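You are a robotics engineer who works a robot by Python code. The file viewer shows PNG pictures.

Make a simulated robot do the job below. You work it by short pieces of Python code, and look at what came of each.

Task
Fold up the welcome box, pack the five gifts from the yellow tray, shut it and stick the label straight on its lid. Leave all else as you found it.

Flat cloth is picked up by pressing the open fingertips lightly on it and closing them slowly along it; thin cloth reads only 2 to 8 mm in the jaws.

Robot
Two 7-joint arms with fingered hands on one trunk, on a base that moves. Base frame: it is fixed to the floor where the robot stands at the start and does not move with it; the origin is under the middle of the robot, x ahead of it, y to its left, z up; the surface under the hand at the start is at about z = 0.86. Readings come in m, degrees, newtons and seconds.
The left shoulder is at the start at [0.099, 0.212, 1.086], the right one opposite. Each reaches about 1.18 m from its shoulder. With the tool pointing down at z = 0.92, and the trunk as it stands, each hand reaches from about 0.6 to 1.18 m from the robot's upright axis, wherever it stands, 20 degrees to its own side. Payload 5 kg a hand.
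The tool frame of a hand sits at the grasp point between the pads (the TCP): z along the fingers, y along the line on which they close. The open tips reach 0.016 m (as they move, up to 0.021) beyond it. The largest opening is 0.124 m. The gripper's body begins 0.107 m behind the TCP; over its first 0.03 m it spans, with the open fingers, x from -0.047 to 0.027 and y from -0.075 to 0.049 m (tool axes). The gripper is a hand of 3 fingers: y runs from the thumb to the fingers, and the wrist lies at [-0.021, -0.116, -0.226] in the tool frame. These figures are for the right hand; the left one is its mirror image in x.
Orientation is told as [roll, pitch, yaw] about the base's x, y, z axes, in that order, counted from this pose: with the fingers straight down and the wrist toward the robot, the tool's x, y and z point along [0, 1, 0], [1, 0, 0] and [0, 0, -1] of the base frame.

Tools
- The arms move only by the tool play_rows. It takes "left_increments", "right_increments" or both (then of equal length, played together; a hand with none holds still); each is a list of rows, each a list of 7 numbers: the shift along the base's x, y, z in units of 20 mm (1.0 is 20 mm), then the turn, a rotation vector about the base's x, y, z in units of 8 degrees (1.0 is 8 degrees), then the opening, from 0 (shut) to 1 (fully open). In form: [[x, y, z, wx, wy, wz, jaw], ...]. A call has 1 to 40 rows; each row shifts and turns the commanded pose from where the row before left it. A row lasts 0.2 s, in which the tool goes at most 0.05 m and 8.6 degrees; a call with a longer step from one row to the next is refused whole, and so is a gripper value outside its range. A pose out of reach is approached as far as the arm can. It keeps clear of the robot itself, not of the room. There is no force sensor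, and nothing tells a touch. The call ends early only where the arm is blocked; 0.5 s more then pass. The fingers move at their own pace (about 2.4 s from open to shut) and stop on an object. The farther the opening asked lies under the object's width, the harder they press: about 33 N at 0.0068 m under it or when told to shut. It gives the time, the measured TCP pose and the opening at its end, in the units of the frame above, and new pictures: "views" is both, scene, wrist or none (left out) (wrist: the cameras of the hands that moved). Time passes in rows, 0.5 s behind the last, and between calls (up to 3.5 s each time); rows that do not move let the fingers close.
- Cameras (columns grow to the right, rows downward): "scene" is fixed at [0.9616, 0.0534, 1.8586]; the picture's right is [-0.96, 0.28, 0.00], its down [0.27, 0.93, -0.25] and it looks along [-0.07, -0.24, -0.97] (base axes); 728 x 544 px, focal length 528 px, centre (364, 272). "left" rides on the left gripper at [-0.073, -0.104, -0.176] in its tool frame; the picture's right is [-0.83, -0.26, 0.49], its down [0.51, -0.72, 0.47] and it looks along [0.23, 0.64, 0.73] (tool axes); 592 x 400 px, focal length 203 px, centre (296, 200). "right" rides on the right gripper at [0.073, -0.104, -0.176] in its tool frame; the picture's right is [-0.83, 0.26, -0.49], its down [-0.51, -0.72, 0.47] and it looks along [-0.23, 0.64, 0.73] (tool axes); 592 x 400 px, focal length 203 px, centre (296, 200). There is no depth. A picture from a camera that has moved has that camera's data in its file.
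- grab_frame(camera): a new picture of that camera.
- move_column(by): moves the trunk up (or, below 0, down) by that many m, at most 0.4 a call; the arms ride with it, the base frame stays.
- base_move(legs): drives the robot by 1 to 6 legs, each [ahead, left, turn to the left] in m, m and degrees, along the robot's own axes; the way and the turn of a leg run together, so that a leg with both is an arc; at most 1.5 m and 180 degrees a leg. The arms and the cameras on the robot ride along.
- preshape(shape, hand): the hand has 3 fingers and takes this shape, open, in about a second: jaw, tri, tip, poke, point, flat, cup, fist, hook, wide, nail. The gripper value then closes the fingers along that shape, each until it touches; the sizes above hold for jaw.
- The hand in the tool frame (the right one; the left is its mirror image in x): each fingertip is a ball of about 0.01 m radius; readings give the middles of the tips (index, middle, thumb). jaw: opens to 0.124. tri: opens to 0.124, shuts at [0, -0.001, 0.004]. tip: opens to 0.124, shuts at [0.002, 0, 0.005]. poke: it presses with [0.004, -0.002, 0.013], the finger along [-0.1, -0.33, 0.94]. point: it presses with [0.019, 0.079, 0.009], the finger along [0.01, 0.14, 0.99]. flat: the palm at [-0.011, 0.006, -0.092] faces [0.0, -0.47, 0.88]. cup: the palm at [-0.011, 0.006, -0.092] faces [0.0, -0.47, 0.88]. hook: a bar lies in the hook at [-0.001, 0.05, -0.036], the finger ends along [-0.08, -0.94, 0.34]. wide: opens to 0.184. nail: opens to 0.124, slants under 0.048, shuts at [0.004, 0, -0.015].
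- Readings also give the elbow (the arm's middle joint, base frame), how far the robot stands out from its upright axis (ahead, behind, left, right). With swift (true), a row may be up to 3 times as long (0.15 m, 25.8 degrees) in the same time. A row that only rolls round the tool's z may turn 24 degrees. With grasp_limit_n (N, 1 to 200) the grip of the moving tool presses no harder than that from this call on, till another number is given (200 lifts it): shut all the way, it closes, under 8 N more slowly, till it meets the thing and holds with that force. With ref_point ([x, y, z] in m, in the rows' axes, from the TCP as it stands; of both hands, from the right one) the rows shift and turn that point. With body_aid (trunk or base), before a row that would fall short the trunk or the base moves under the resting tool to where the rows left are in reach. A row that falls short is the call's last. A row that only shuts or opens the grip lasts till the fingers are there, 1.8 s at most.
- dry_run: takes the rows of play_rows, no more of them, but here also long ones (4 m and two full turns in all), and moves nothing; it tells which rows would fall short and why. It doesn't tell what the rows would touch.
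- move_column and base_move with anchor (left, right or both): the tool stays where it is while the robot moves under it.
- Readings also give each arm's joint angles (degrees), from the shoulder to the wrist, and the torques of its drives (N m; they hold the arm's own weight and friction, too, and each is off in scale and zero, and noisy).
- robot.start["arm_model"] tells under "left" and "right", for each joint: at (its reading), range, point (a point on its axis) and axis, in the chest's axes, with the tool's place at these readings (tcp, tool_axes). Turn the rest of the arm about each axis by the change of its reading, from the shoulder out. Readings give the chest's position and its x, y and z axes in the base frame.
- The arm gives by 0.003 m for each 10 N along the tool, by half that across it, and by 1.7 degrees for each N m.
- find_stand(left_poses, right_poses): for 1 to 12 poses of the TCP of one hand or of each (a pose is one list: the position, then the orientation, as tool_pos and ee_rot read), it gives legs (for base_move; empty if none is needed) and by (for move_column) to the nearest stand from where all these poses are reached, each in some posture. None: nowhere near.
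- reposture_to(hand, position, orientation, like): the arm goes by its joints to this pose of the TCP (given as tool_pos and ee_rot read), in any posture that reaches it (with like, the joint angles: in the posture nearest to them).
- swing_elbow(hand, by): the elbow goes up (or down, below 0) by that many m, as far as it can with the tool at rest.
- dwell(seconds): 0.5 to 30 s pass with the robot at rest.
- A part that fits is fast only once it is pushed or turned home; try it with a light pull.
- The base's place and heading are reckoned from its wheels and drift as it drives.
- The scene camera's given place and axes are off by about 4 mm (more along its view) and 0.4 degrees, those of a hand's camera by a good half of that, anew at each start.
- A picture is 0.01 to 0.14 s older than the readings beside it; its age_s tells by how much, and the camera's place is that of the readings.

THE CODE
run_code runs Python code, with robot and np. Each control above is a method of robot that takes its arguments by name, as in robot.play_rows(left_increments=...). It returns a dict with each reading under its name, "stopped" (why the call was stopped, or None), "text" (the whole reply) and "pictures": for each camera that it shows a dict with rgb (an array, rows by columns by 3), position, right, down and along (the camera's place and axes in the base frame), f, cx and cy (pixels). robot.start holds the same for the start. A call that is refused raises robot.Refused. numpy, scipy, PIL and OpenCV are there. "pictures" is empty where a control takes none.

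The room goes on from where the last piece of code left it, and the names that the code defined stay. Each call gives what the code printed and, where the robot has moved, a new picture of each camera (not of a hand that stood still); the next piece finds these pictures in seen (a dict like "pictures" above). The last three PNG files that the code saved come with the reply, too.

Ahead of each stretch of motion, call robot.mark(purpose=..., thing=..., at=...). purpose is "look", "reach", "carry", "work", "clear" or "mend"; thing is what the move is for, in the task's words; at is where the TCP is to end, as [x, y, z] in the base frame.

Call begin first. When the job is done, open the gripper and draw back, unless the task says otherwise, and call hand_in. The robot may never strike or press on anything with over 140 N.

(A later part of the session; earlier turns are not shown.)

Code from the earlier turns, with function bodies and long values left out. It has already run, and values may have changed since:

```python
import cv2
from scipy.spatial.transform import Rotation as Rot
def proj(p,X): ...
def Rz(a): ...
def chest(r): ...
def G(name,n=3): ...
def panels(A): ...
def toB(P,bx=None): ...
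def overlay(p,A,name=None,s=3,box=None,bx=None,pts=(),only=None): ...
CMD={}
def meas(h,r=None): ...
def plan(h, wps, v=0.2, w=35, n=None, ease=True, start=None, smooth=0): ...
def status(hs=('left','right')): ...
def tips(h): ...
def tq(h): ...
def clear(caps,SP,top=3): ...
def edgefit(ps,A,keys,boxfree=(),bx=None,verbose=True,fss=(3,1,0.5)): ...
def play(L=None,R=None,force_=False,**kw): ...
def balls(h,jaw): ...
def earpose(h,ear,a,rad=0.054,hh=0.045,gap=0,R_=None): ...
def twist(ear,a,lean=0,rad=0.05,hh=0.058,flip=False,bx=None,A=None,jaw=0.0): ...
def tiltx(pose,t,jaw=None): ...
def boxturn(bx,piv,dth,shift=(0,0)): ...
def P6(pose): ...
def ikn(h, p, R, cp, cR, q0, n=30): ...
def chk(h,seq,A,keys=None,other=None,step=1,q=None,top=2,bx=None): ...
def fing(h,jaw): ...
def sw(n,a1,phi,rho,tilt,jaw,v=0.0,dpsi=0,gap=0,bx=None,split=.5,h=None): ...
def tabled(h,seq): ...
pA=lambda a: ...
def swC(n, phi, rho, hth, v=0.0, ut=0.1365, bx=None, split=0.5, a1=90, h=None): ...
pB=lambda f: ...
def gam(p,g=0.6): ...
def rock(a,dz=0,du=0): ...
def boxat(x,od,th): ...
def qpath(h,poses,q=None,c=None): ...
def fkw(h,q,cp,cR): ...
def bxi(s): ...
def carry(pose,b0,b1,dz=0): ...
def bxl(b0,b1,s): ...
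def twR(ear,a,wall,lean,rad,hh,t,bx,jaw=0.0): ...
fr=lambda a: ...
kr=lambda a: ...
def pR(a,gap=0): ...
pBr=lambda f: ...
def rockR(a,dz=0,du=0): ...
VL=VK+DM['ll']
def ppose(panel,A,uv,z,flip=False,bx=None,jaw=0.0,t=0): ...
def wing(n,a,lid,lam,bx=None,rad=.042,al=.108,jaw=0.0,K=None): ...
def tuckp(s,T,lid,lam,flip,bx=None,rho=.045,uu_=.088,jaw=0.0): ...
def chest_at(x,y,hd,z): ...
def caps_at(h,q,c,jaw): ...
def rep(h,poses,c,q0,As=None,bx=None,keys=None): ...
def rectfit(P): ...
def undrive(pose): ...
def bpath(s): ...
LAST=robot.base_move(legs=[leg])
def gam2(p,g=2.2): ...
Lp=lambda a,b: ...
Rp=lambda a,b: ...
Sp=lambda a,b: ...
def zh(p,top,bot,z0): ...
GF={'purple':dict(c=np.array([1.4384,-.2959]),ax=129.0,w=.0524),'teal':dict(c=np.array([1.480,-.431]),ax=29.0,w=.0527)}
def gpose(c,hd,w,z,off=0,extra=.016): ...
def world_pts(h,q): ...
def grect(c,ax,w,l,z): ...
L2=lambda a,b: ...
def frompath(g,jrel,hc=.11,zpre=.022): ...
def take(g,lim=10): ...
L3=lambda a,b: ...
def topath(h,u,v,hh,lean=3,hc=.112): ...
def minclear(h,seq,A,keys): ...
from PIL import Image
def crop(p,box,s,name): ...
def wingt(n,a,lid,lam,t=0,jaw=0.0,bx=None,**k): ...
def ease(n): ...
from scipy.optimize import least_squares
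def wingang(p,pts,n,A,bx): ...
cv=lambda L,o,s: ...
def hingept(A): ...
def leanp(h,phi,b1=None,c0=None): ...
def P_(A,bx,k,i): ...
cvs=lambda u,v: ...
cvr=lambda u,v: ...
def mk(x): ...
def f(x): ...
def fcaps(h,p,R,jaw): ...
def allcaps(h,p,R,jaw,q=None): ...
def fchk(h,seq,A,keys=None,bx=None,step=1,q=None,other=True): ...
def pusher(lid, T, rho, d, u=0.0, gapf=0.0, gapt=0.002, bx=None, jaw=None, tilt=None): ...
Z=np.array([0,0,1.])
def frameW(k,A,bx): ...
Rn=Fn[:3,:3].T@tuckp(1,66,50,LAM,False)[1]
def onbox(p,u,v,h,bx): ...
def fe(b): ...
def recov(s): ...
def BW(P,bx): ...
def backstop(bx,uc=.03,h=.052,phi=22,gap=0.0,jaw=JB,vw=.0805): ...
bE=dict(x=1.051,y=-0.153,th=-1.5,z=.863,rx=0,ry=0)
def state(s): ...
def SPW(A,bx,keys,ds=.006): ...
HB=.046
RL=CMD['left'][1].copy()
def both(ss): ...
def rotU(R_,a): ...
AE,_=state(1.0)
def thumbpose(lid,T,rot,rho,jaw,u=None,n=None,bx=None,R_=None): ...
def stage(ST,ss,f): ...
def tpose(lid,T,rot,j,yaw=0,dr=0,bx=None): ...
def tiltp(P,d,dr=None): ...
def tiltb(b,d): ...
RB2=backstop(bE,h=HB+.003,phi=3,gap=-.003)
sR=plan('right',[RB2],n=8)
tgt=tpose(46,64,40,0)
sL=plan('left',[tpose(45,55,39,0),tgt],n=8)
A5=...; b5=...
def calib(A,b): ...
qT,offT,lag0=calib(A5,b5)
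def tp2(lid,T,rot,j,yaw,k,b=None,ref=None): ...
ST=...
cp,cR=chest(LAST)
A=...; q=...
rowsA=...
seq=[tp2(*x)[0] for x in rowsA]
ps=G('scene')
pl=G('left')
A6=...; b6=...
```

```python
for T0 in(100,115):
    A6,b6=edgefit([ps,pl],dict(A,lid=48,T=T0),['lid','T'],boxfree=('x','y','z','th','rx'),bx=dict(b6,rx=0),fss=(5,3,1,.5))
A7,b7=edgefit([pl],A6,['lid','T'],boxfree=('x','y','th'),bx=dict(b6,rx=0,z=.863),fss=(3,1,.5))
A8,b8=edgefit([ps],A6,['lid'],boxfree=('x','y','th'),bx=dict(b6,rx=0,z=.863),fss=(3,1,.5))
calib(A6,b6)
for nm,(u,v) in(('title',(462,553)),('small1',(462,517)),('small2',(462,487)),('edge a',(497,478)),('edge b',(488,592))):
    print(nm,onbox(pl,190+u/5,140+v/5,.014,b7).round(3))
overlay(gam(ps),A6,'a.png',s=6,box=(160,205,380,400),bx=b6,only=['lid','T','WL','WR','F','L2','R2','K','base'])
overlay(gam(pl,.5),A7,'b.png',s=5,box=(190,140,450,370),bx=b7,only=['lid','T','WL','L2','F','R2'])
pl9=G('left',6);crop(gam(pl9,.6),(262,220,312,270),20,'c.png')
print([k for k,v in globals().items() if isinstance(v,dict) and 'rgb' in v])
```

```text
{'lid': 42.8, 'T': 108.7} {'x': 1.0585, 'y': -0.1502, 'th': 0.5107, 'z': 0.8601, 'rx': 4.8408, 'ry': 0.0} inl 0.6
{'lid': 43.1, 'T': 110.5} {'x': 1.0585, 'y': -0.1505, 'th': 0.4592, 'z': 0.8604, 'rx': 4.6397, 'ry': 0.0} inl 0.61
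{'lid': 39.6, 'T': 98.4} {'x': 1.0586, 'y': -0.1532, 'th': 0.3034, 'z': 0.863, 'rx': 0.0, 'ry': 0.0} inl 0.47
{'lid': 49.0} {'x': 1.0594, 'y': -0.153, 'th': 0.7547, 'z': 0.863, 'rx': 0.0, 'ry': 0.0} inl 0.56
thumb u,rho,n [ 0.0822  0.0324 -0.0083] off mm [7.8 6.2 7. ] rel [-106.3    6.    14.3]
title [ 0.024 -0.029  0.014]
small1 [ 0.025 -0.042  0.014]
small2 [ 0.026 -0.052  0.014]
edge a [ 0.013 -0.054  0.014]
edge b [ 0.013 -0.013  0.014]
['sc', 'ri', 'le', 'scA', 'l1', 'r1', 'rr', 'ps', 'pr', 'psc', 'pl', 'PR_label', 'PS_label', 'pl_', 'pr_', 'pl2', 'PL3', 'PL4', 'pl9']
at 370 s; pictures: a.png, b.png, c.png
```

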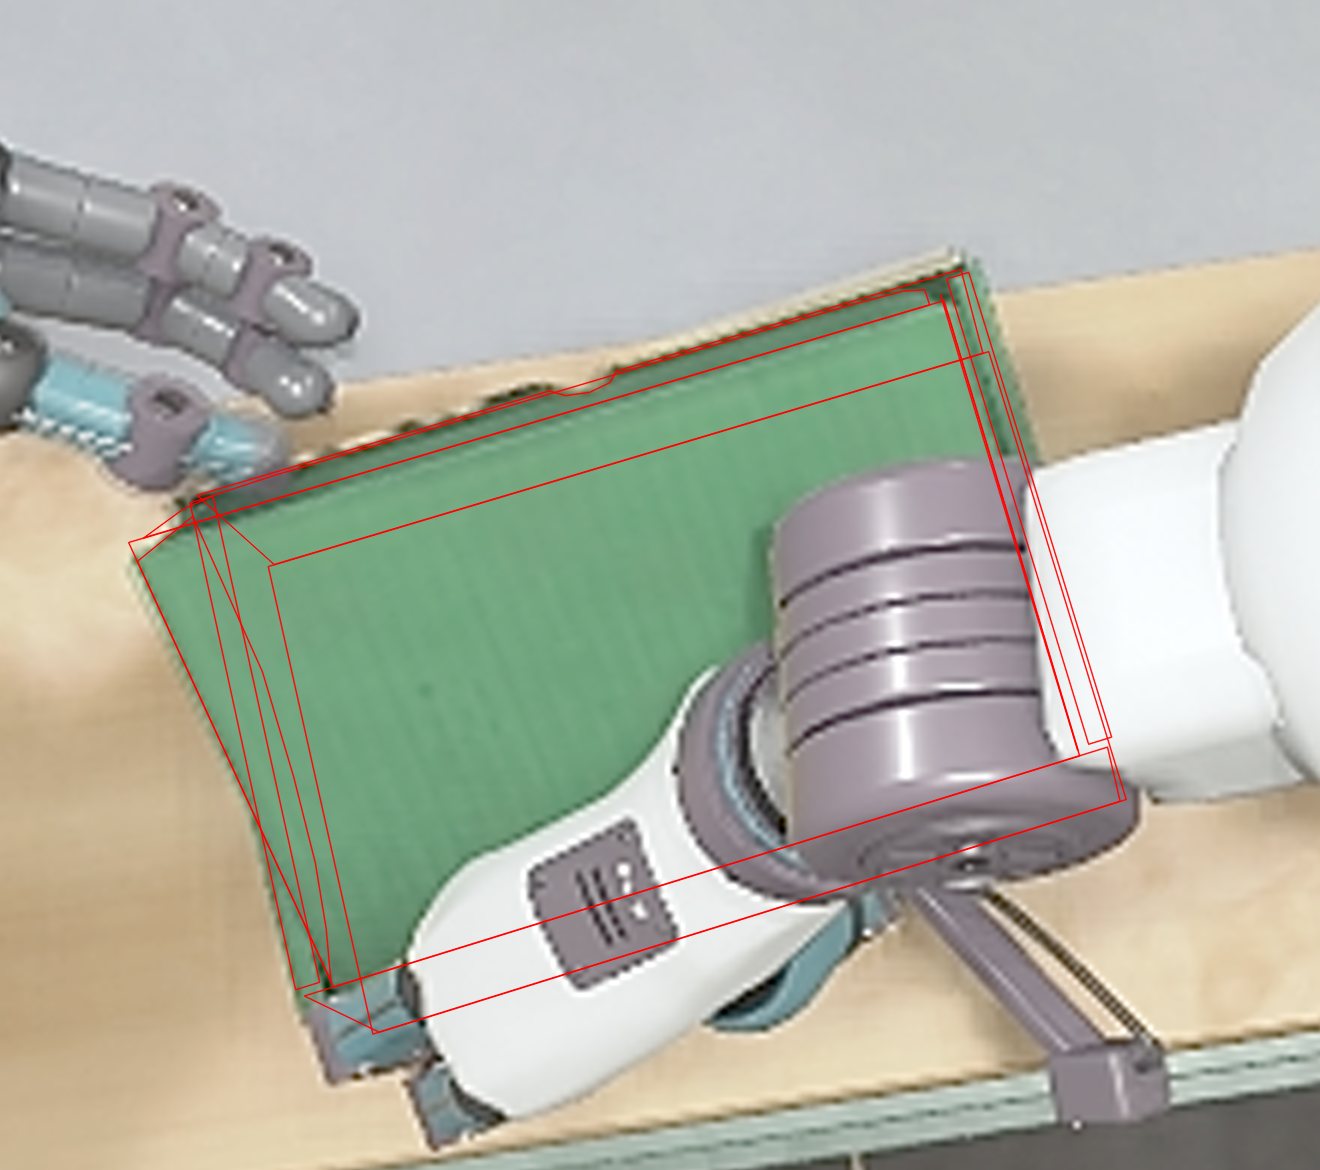

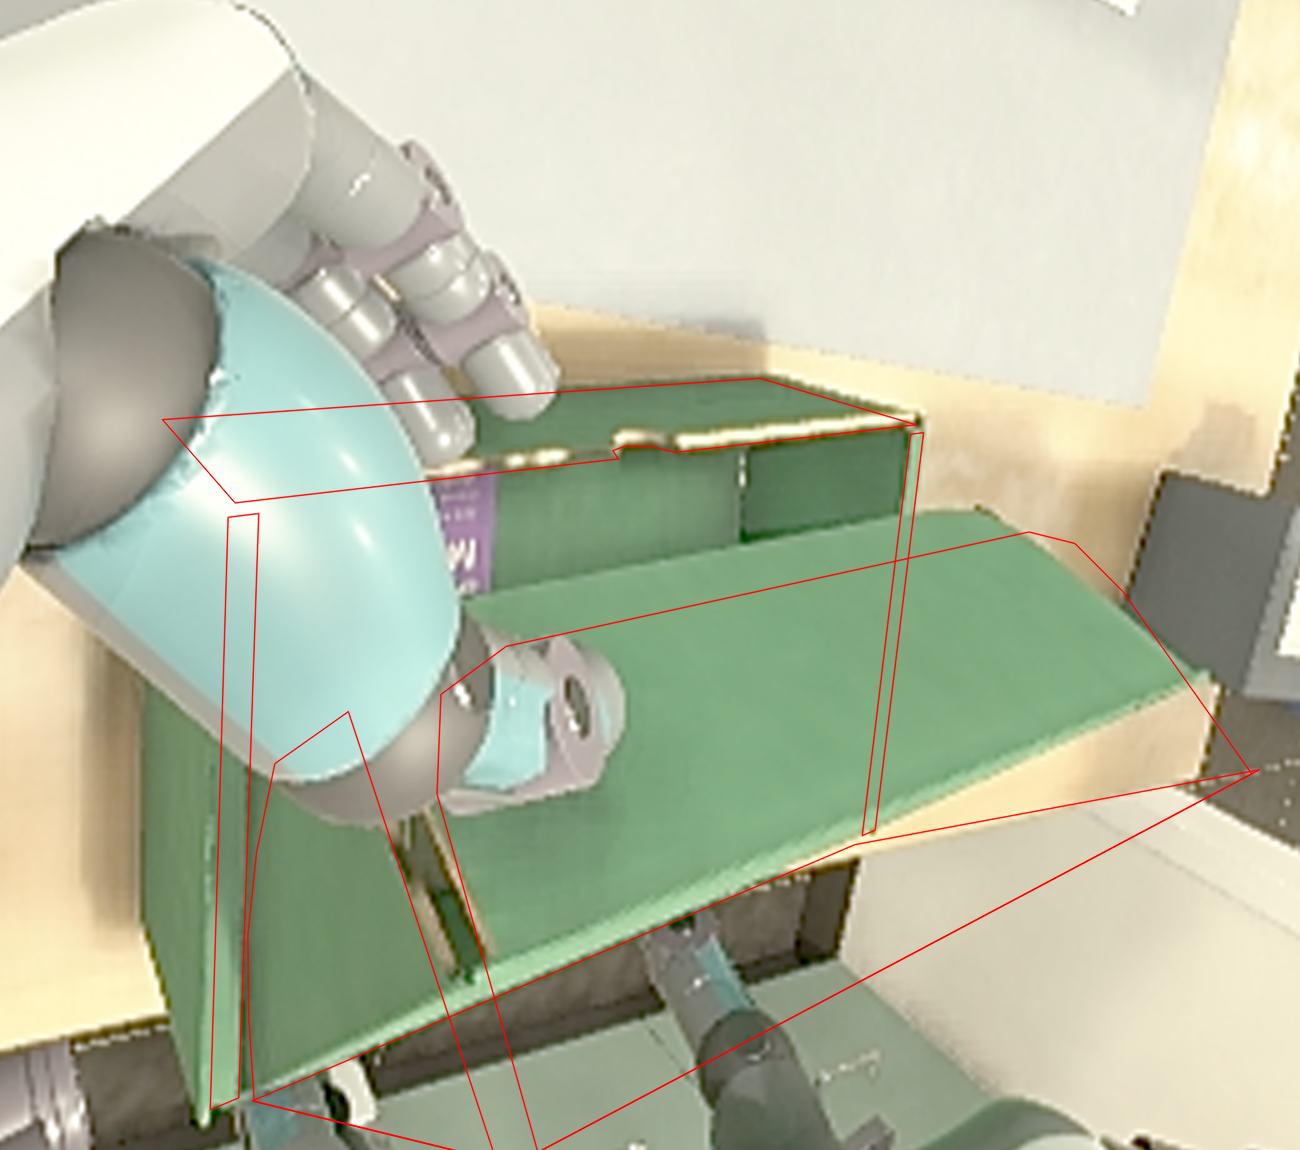

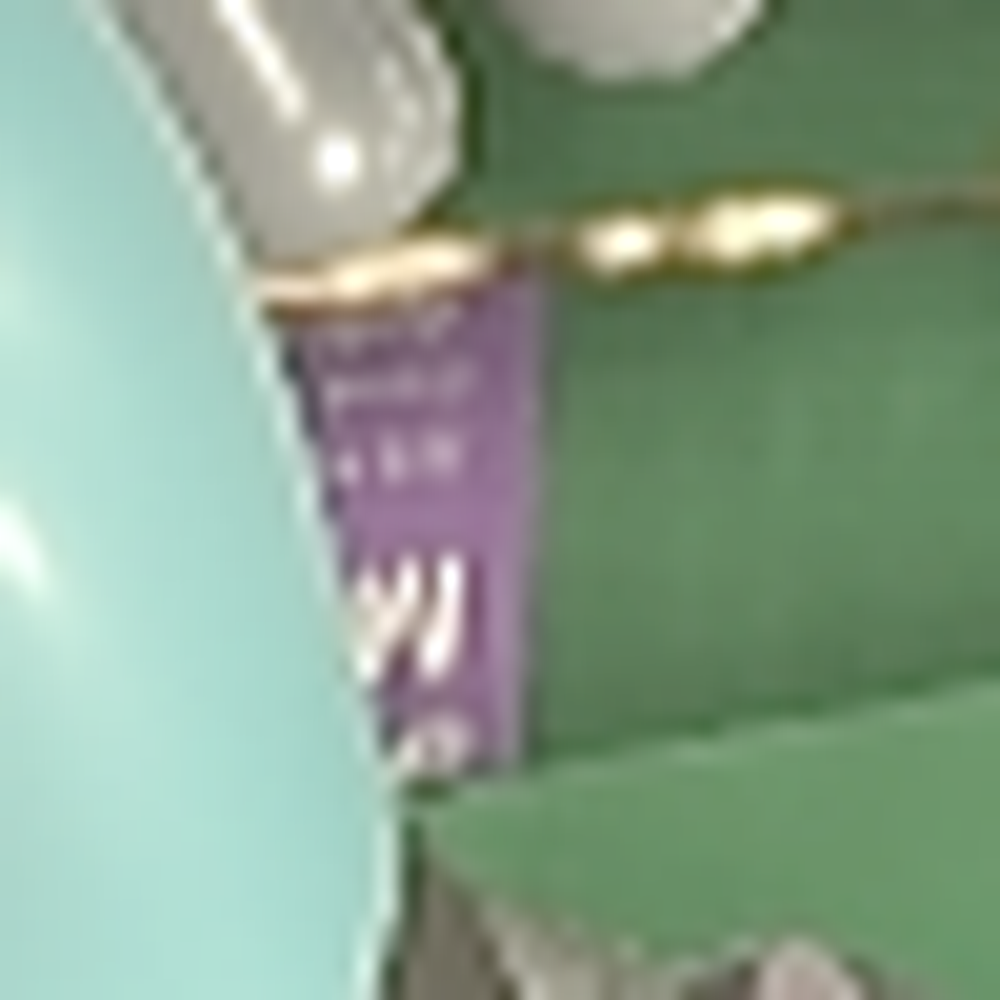

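```python
def rectify(p,c,ax,w,l,z,res=5000):
    a=np.array([np.cos(np.radians(ax)),np.sin(np.radians(ax)),0]);b_=np.array([-a[1],a[0],0])
    X,Y=np.meshgrid(np.arange(-w/2,w/2,1/res),np.arange(-l/2,l/2,1/res));P=np.array([c[0],c[1],z])+X[...,None]*a-Y[...,None]*b_
    uv=proj(p,P.reshape(-1,3)).reshape(X.shape+(2,)).astype(np.float32)-.5
    return cv2.remap(p['rgb'],uv[...,0],uv[...,1],cv2.INTER_CUBIC)
ims=[]
for nm in ['psc','pl_','pr_','pl2','PL3','PL4','PS_label']:
    p=globals()[nm];d=(np.r_[GF['purple']['c'],.877]-p['position'])
    print(nm,p['position'].round(2),proj(p,np.r_[GF['purple']['c'],.877]).round(0),round(d@p['along'],2))
    im=rectify(p,GF['purple']['c'],129,.07,.16,.877,3500);ims.append(im)
Image.fromarray(np.hstack(ims)).save('a.png')
```

```text
psc [0.95 0.05 1.86] [ 61. 300.] 1.0
pl_ [ 1.56 -0.17  1.18] [279. 264.] 0.33
pr_ [ 0.75 -0.09  1.24] [268.  82.] 0.69
pl2 [ 1.1  -0.12  1.06] [  579. -3070.] -0.03
PL3 [ 1.54 -0.32  1.07] [452. 202.] 0.18
PL4 [ 1.48 -0.38  1.08] [624. 543.] 0.09
PS_label [0.96 0.05 1.86] [ 63. 301.] 1.0
at 370 s; pictures: a.png
```

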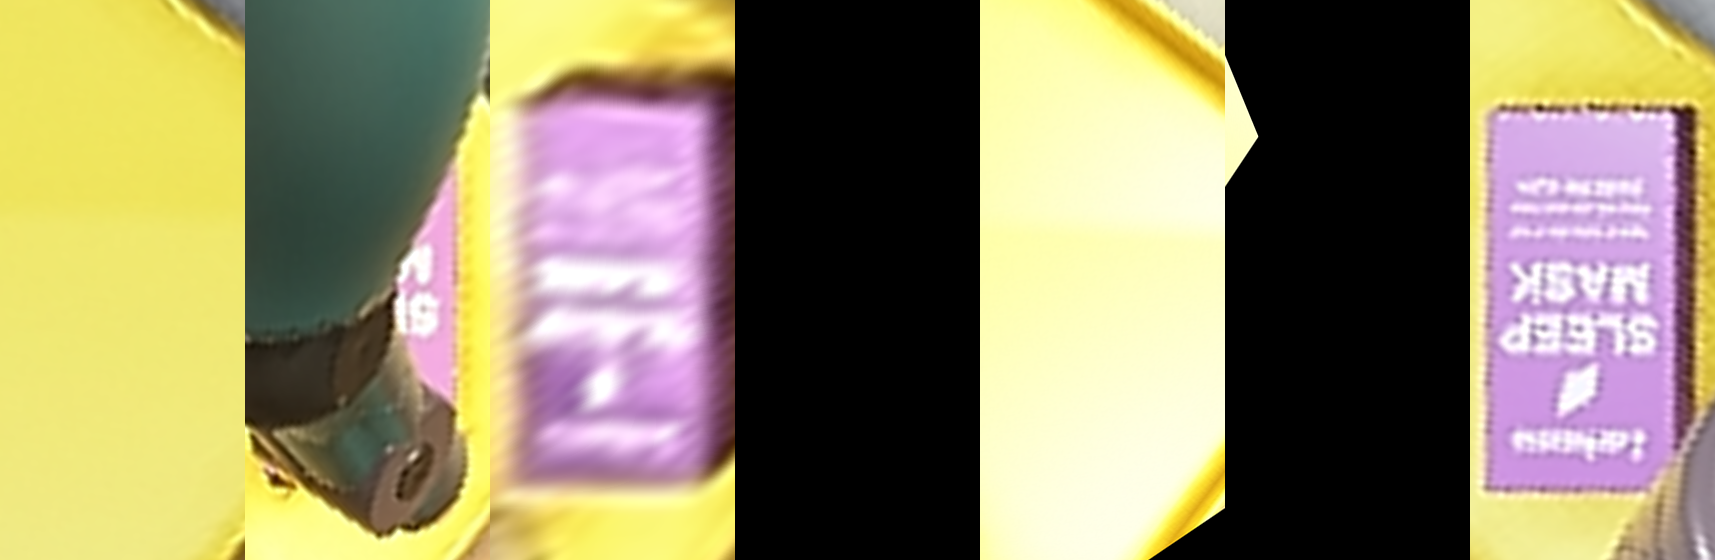

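```python
cl=lambda u,v:(190+u/5,140+v/5)
cs_=lambda u,v:(160+u/6,205+v/6)
def lres(p,P0,P1,uv):
    a,b_=proj(p,np.array([P0,P1]));d=(b_-a)/np.linalg.norm(b_-a);return d[0]*(uv[1]-a[1])-d[1]*(uv[0]-a[0])
def mk(x): return dict(AE,lid=x[3],T=x[4],F=x[6]),dict(x=x[0],y=x[1],th=x[2],z=.863+max(0,-np.sin(np.radians(x[5])))*.0785+max(0,np.sin(np.radians(x[5])))*.0785,rx=x[5],ry=0)
def f(x):
    A,b=mk(x);W=lambda k,u,v,n=0:(frameW(k,A,b)@np.array([u,v,n,1]))[:3];o=[]
    sh=np.array([x[7],x[8],0])
    o+=list(proj(pl,W('lid',.111,VL))-cl(465,978))+list(proj(pl,W('lid',-.111,VL))-cl(1208,677))
    for uv in((465,600),(700,550),(900,512)): o.append(lres(pl,W('T',.08,VL+.072,-.001),W('T',-.08,VL+.072,-.001),cl(*uv)))
    for uv in((428,808),(492,945)): o.append(lres(pl,W('T',.107,VL,-.001),W('T',.107,VL+.05,-.001),cl(*uv)))
    for uv in((1040,540),(1190,672)): o.append(lres(pl,W('T',-.107,VL,-.001),W('T',-.107,VL+.05,-.001),cl(*uv)))
    for uv in((440,470),(550,457),(700,440),(880,422)): o.append(lres(pl,W('F',.1,-.156),W('F',-.1,-.156),cl(*uv)))
    for uv in((570,385),(750,374)): o.append(lres(pl,BW((.1,-.080,-.0015),b),BW((-.1,-.080,-.0015),b),cl(*uv)))
    o+=list(proj(pl,BW((.1225,.08,.082),b))-cl(203,1122))
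    o+=list(proj(ps,W('lid',.111,VL)+sh)-cs_(132,562))+list(proj(ps,W('lid',-.111,VL)+sh)-cs_(945,305))
    o+=list(proj(ps,BW((-.1225,-.079,.081),b)+sh)-cs_(978,255))+list(proj(ps,BW((.1225,.08,.082),b)+sh)-cs_(308,1015))
    for uv in((660,355),(940,258),(430,422)): o.append(lres(ps,W('F',.1,-.156)+sh,W('F',-.1,-.156)+sh,cs_(*uv)))
    return np.r_[o,x[7]/.002,x[8]/.002,(x[6]-90)*.3,x[5]*.3]
s=least_squares(f,[1.059,-.153,.6,48,108,0,90,0,0],x_scale=[.001,.001,1,1,1,1,1,.001,.001],loss='soft_l1');print(s.x.round(4),s.fun.round(1))
A6,b6=mk(s.x);qT2,offT2,lag2=calib(A6,b6)
tipb=(panels(A6)['T'][0]@np.array([0,VL+.072,-.0015,1]))[:3];print('tip',tipb,'wall top',(panels(A6)['F'][0]@np.array([0,-.156,.0015,1]))[:3])
status();print(tq('left'),tq('right'))
overlay(gam(pl,.5),A6,'b.png',s=5,box=(190,140,450,370),bx=b6,only=['lid','T','WL','L2','F','R2'])
```

```text
[  1.0585  -0.1549   0.5274  47.9282 109.5722   0.      89.2828  -0.0004   0.0002] [ 1.1  0.1 -0.5 -0.2  0.8 -0.3 -0.4  0.2  1.   0.3 -0.6 -0.  -0.1 -0.1  0.4  0.7  0.9  1.5  1.4  0.9 -1.5  0.7  1.  -1.4  0.4 -1.2 -0.4  0.5 -1.7  0.3 -0.2
  0.1 -0.2  0. ]
thumb u,rho,n [ 0.0823  0.0297 -0.0112] off mm [7.8 6.2 7. ] rel [-105.5    5.9   14.3]
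tip [ 0.     -0.064   0.1161] wall top [ 0.     -0.078   0.0775]
left B [ 0.0873 -0.0939  0.1294] err mm [ 2.2 -1.1  2.9] deg 0.8 w 0.0531 q [ 74  40 -83  87 114 -56  61] el [1.61 0.07 1.22]
right B [0.0332 0.0906 0.0514] err mm [-0.2  1.9 -1.4] deg 0.5 w 0.107 q [  86   50 -108  122   77  -35  -20] el [0.56 0.01 1.3 ]
[33.17  0.78 19.56  2.65  0.74 -0.35 -0.16] [31.89  4.   20.69  1.85 -0.43  1.56  0.53]
at 370 s; pictures: b.png
```

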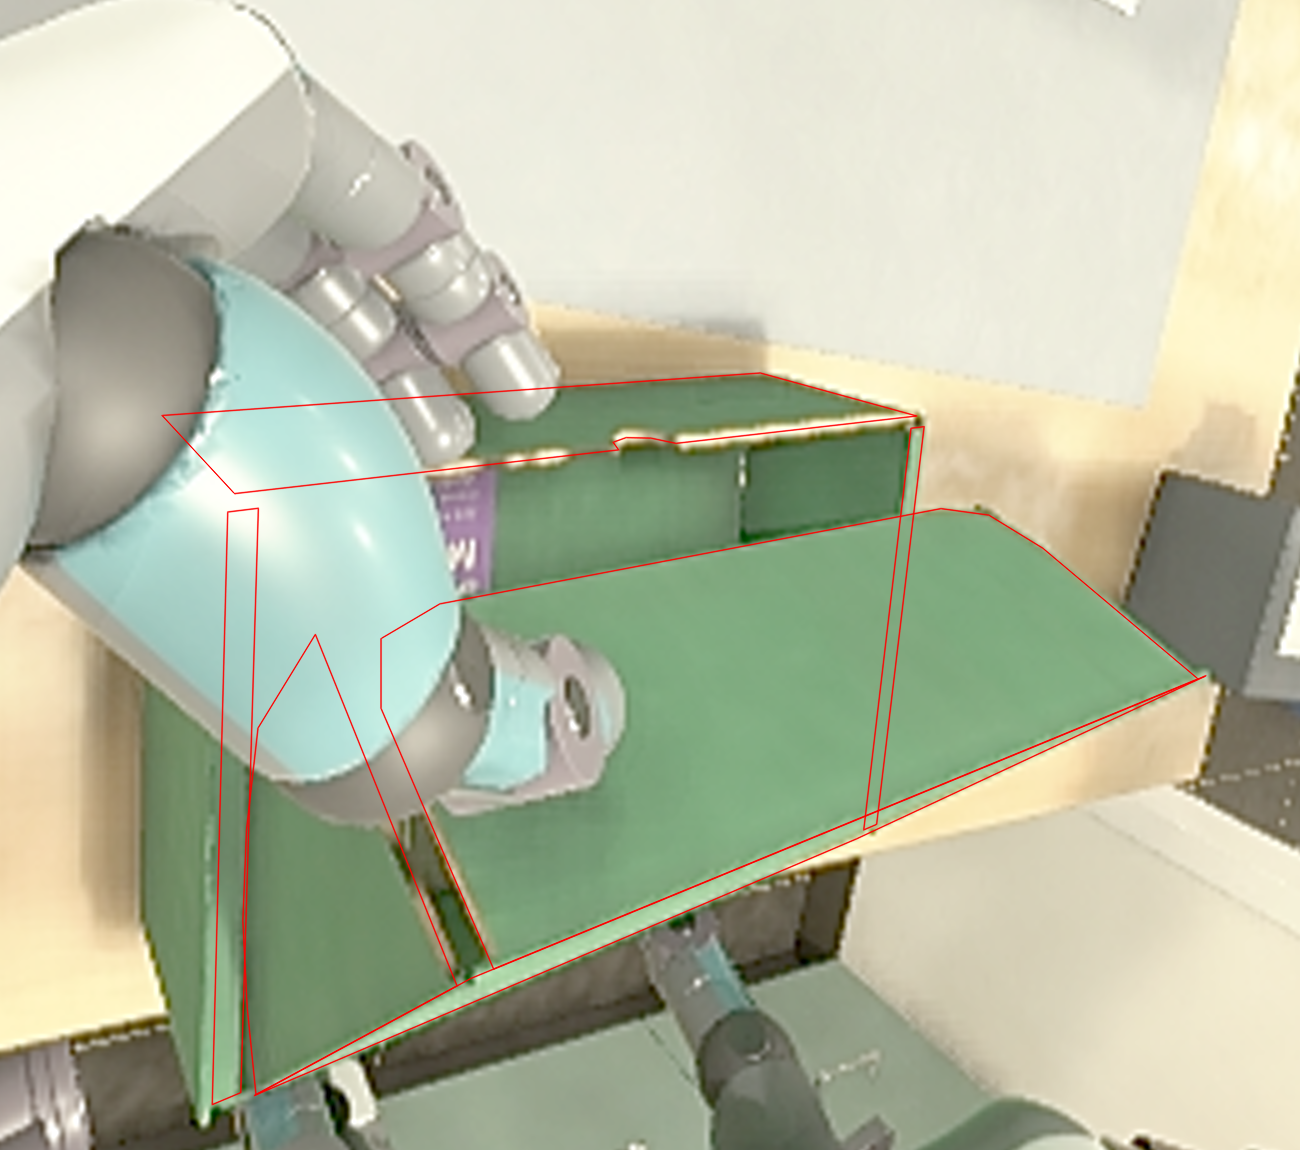

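```python
bE2=dict(b6);U6=Rz(b6['th'])@np.array([1.,0,0]);Hw=BW((0,.0785,.0795),b6);CL1=list(CMD['left'])
def closep(d,fr=.6):
    Q=Rot.from_rotvec(U6*np.radians(d)).as_matrix();tb_=CL1[0]+CL1[1]@balls('left',CL1[2])[2][0]+offT2
    R_=Rot.from_rotvec(U6*np.radians(d*fr)).as_matrix()@CL1[1]
    return [Hw+Q@(tb_-Hw)-offT2-R_@balls('left',CL1[2])[2][0],R_,CL1[2]]
for d in(0,8,13,18,22,25):
    P=closep(d);A=dict(A6,lid=A6['lid']+d);cs=allcaps('left',P[0]+[.002,-.001,.002],P[1],P[2])
    print(d,toB(P[0],b6).round(3),clear(cs,SPW(A,b6,['F','L2','L1'],.003),3),(panels(A)['T'][0]@np.array([0,VL+.072,-.0015,1]))[1:3].round(4))
seq=[closep(13*s) for s in ease(5)]
robot.mark(purpose='work',thing="tuck the flap in and shut the welcome box's lid",at=closep(22)[0].tolist())
r=play(seq)
ps=G('scene');pl=G('left')
A7=dict(A6,lid=A6['lid']+12)
A7,b7=edgefit([pl,ps],A7,['lid','T'],boxfree=(),bx=b6,fss=(3,1,.5));print((panels(A7)['T'][0]@np.array([0,VL+.072,-.0015,1]))[1:3],LAST['left_fingertips'])
overlay(gam(ps),A7,'a.png',s=6,box=(160,205,380,400),bx=b6,only=['lid','T','F','L2','R2'])
overlay(gam(pl,.5),A7,'b.png',s=5,box=(190,140,450,370),bx=b6,only=['lid','T','WL','L2','F','R2'])
```

```text
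0 [ 0.073 -0.086  0.126] [(0.012, 'm0', 'F'), (0.032, 'i0', 'F'), (0.034, 'm0', 'L2')] [-0.064   0.1161]
8 [ 0.073 -0.093  0.105] [(0.011, 'm0', 'F'), (0.026, 'i0', 'F'), (0.036, 'm0', 'L2')] [-0.0677  0.0959]
13 [ 0.073 -0.097  0.091] [(0.012, 'm0', 'F'), (0.028, 'i0', 'F'), (0.032, 't0', 'F')] [-0.0686  0.0831]
18 [ 0.073 -0.099  0.077] [(0.013, 'm0', 'F'), (0.019, 't0', 'F'), (0.029, 'i0', 'F')] [-0.0683  0.0702]
22 [ 0.073 -0.099  0.065] [(0.008, 't0', 'F'), (0.012, 'm0', 'F'), (0.026, 't0', 'L2')] [-0.0673  0.06  ]
25 [ 0.073 -0.099  0.057] [(0.001, 't0', 'F'), (0.011, 'm0', 'F'), (0.022, 't0', 'L2')] [-0.0661  0.0524]
left B [ 0.0885 -0.1043  0.0937] err mm [ 3.1 -0.7  2.6] deg 0.3 w 0.0464 q [ 72  36 -84  78 119 -62  59] el [1.58 0.05 1.2 ]
{'lid': 58.3, 'T': 106.7} {'x': 1.0585, 'y': -0.1549, 'th': 0.5274, 'z': 0.863, 'rx': 0.0, 'ry': 0.0} inl 0.53
[-0.0718  0.0907] [[-0.0089, 0.0325, 0.0046], [0.0155, 0.0327, 0.0045], [-0.0002, -0.0342, 0.0034]]
at 371 s; pictures: scene, left, a.png, b.png
```

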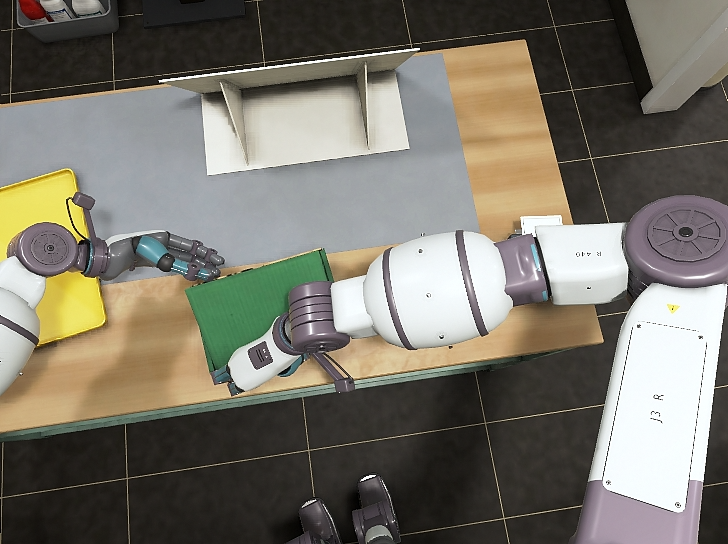

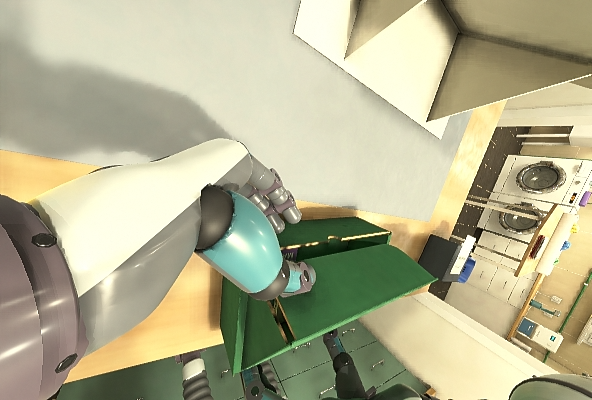

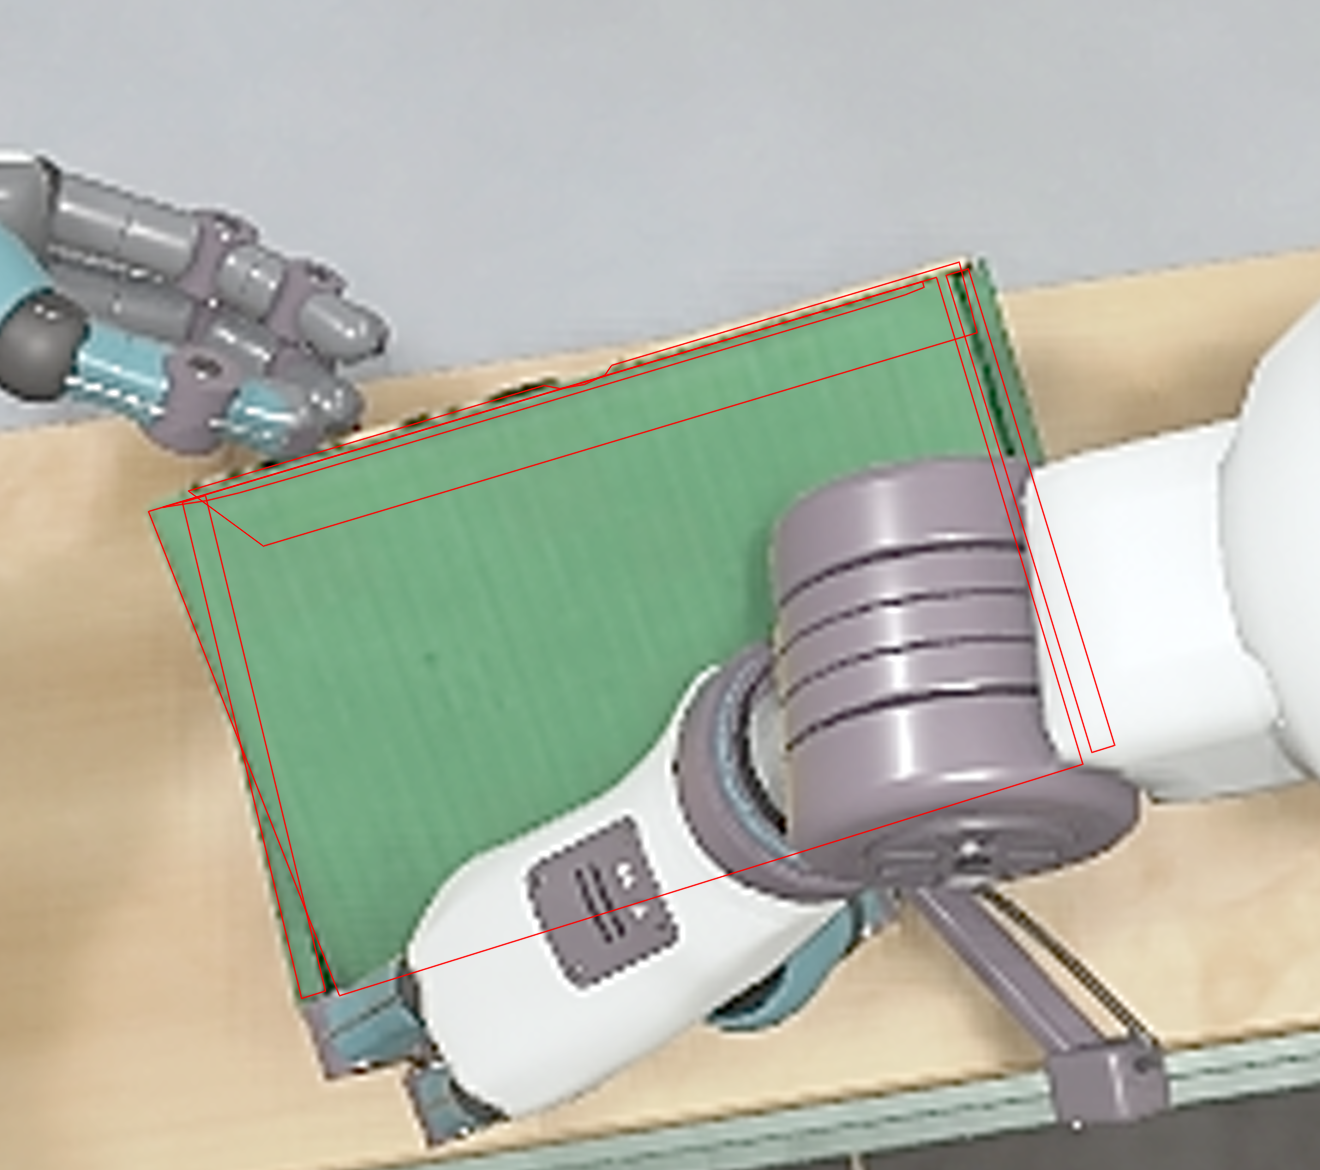

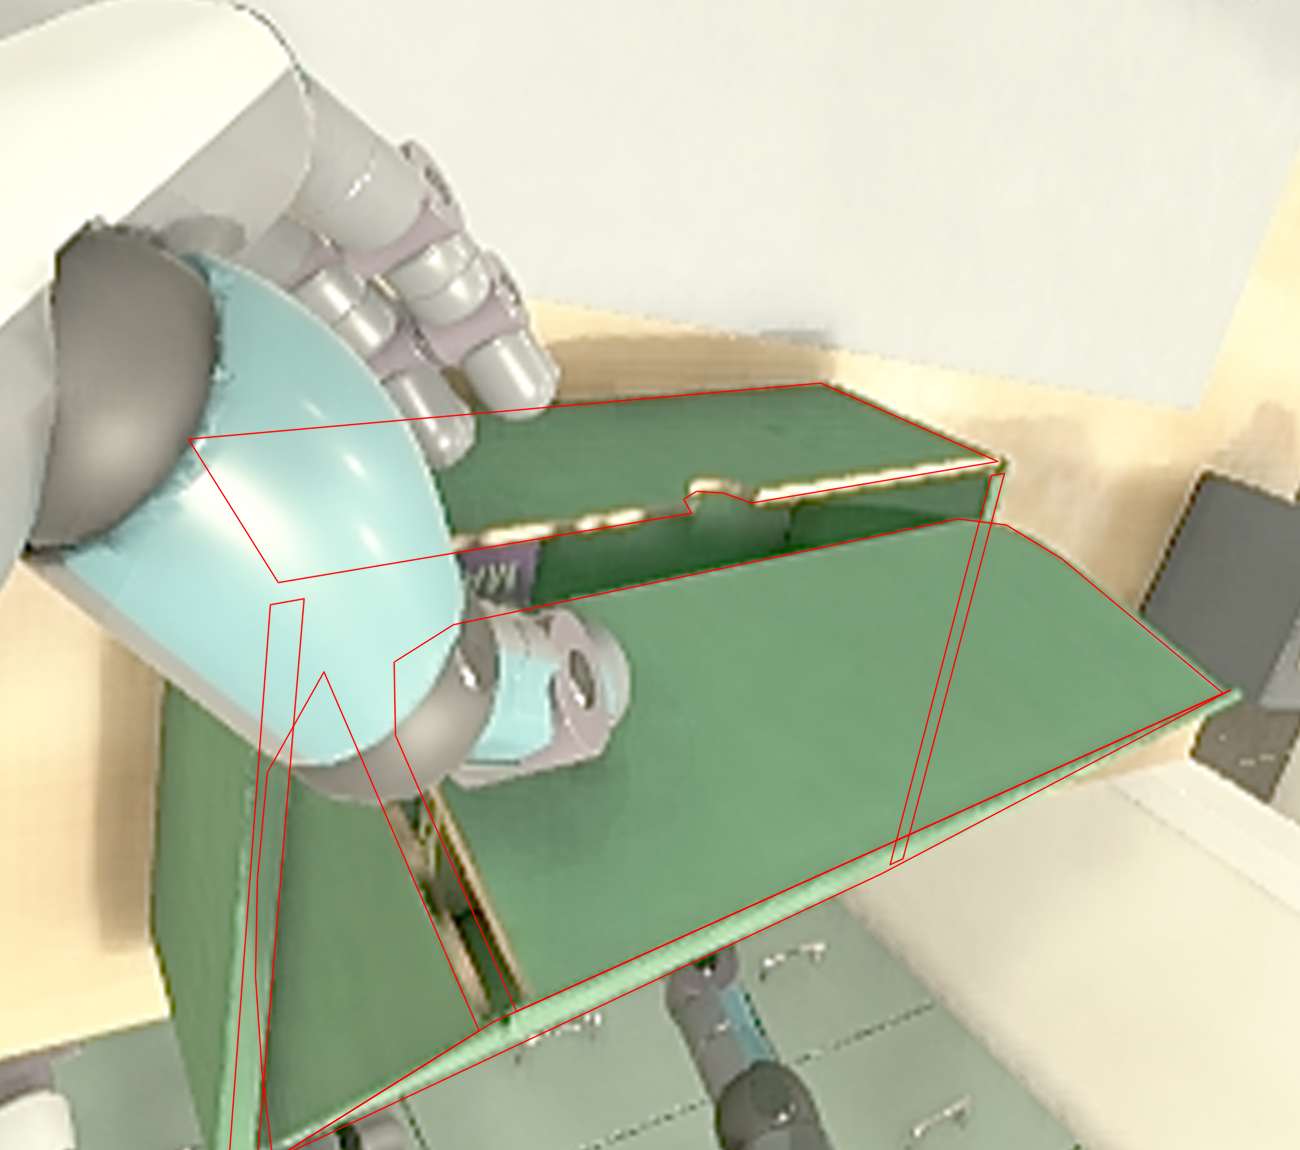

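```python
def f(x):
    A,b=mk(x);W=lambda k,u,v,n=0:(frameW(k,A,b)@np.array([u,v,n,1]))[:3];o=[]
    sh=np.array([x[7],x[8],0])
    o+=list(proj(pl,W('lid',.111,VL))-cl(505,1030))+list(proj(pl,W('lid',-.111,VL))-cl(1238,693))
    for uv in((540,604),(750,562),(940,522)): o.append(lres(pl,W('T',.08,VL+.072,-.001),W('T',-.08,VL+.072,-.001),cl(*uv)))
    for uv in((442,795),(528,990)): o.append(lres(pl,W('T',.107,VL,-.001),W('T',.107,VL+.05,-.001),cl(*uv)))
    for uv in((1065,558),(1215,682)): o.append(lres(pl,W('T',-.107,VL,-.001),W('T',-.107,VL+.05,-.001),cl(*uv)))
    for uv in((500,536),(620,517),(800,488),(950,466)): o.append(lres(pl,W('F',.1,-.156),W('F',-.1,-.156),cl(*uv)))
    for uv in((570,404),(815,380)): o.append(lres(pl,BW((.1,-.080,-.0015),b),BW((-.1,-.080,-.0015),b),cl(*uv)))
    o+=list(proj(ps,W('lid',.111,VL)+sh)-cs_(147,513))
    o+=list(proj(ps,BW((-.1225,-.079,.081),b)+sh)-cs_(981,258))+list(proj(ps,BW((.1225,.08,.082),b)+sh)-cs_(305,1010))
    for uv in((660,357),(940,262),(430,422)): o.append(lres(ps,W('F',.1,-.156)+sh,W('F',-.1,-.156)+sh,cs_(*uv)))
    return np.r_[o,x[7]/.002,x[8]/.002,(x[6]-89.5)*.5,x[5]*.3]
s=least_squares(f,[1.059,-.154,.6,58,106,0,89.5,0,0],x_scale=[.001,.001,1,1,1,1,1,.001,.001],loss='soft_l1');print(s.x.round(4),s.fun.round(1))
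A7,b7=mk(s.x);qT3,offT3,lag3=calib(A7,b7)
print('tip',(panels(A7)['T'][0]@np.array([0,VL+.072,-.0015,1]))[:3],'wall top',(panels(A7)['F'][0]@np.array([0,-.156,.0015,1]))[:3])
status();print(tq('left'),tq('right'),LAST['right_fingertips'])
pl9=G('left',5);crop(gam(pl9,.5),(255,230,335,310),12,'a.png')
```

```text
[  1.0568  -0.1545   0.2907  57.7011 105.8581   0.2159  87.9618  -0.0001   0.0009] [ 0.8 -0.7  0.2  0.5 -0.1  0.  -0.2  0.7  0.7 -1.  -0.3 -0.3 -0.3 -0.4  0.   0.7 -0.1  1.3 -0.2 -0.7  0.3 -0.2  0.4  1.3 -0.8  0.9 -0.1  0.4 -0.8  0.1]
thumb u,rho,n [ 0.0795  0.045  -0.015 ] off mm [ 3.1 -0.9  2.8] rel [-104.4    5.6   14.7]
tip [ 0.     -0.0726  0.0926] wall top [ 0.     -0.0798  0.0775]
left B [ 0.0885 -0.1043  0.0937] err mm [ 3.1 -0.7  2.6] deg 0.3 w 0.0464 q [ 72  36 -84  78 119 -62  59] el [1.58 0.05 1.2 ]
right B [0.0325 0.0897 0.0521] err mm [-0.9  1.  -0.7] deg 0.3 w 0.1065 q [  86   50 -108  122   77  -35  -20] el [0.56 0.01 1.3 ]
[36.2   3.97 19.87  2.92  0.94 -0.07 -0.02] [31.13  4.23 20.14  2.56 -0.29  1.28  0.48] [[0.0092, 0.0626, 0.0055], [-0.0157, 0.0619, 0.0042], [0.0001, -0.0625, 0.0043]]
at 371 s; pictures: a.png
```

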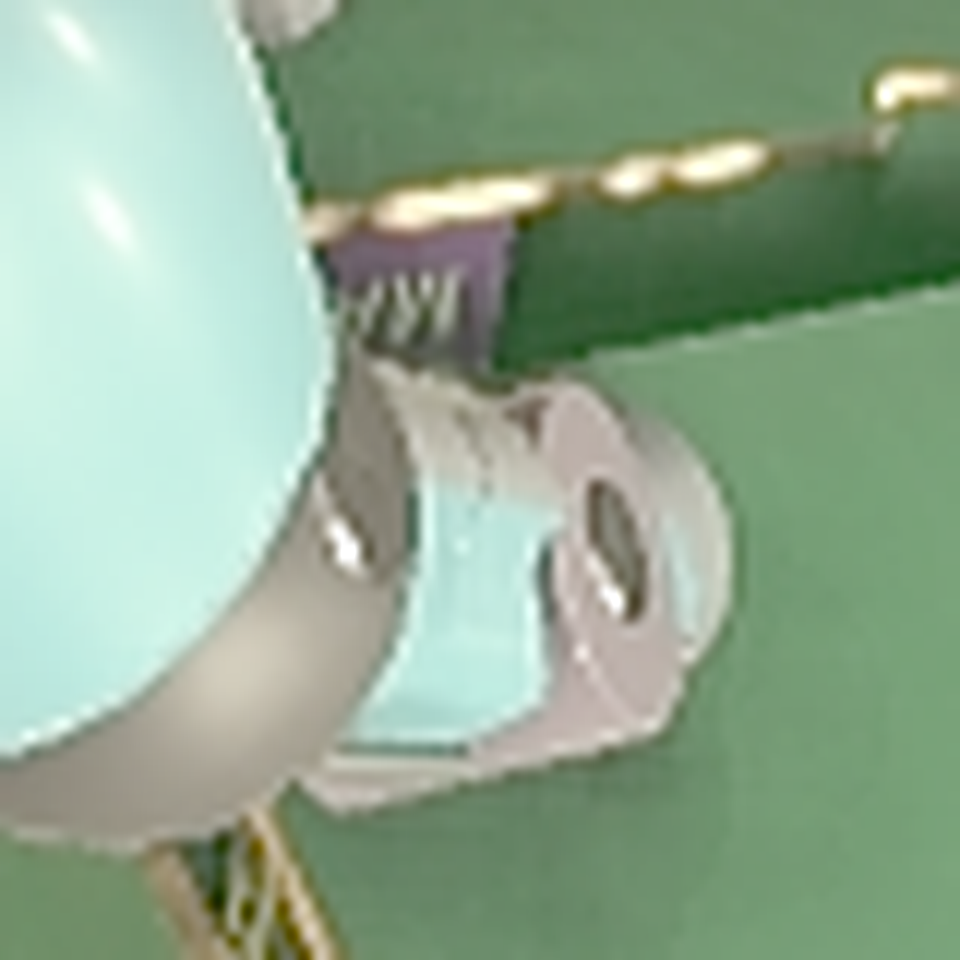

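```python
c_=CMD['left'];V7=Rz(b7['th'])@np.array([0,1.,0])
seq=plan('left',[(c_[0]-V7*.013+Z*.014,c_[1])],v=.05)
robot.mark(purpose='reach',thing="top of the welcome box's lid",at=BW((.06,-.05,.15),b7).tolist())
r=play(seq)
ps=G('scene');pl=G('left')
for T0 in(105,95,85):
    A8,b8=edgefit([pl,ps],dict(A7,T=T0),['lid','T'],boxfree=(),bx=b7,fss=(3,1,.5))
    if T0==95:A9=A8
calib(A9,b7);print(tq('right'))
overlay(gam(ps),A9,'a.png',s=6,box=(160,205,380,400),bx=b7,only=['lid','T','F','L2','R2'])
overlay(gam(pl,.5),A9,'b.png',s=5,box=(190,140,450,370),bx=b7,only=['lid','T','WL','L2','F','R2'])
```

```text
left B [ 0.0868 -0.1163  0.1059] err mm [1.2 0.3 0.8] deg 0.1 w 0.0489 q [ 73  35 -84  77 119 -63  59] el [1.58 0.05 1.21]
{'lid': 54.9, 'T': 90.6} {'x': 1.0568, 'y': -0.1545, 'th': 0.2907, 'z': 0.8633, 'rx': 0.2159, 'ry': 0.0} inl 0.45
{'lid': 54.7, 'T': 90.7} {'x': 1.0568, 'y': -0.1545, 'th': 0.2907, 'z': 0.8633, 'rx': 0.2159, 'ry': 0.0} inl 0.47
{'lid': 54.9, 'T': 90.6} {'x': 1.0568, 'y': -0.1545, 'th': 0.2907, 'z': 0.8633, 'rx': 0.2159, 'ry': 0.0} inl 0.45
thumb u,rho,n [ 0.079   0.0515 -0.0159] off mm [2.6 1.3 1.2] rel [-86.4   3.2  14.7]
[30.61  4.81 19.07  3.69 -0.09  1.15  0.52]
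at 373 s; pictures: scene, left, a.png, b.png
```

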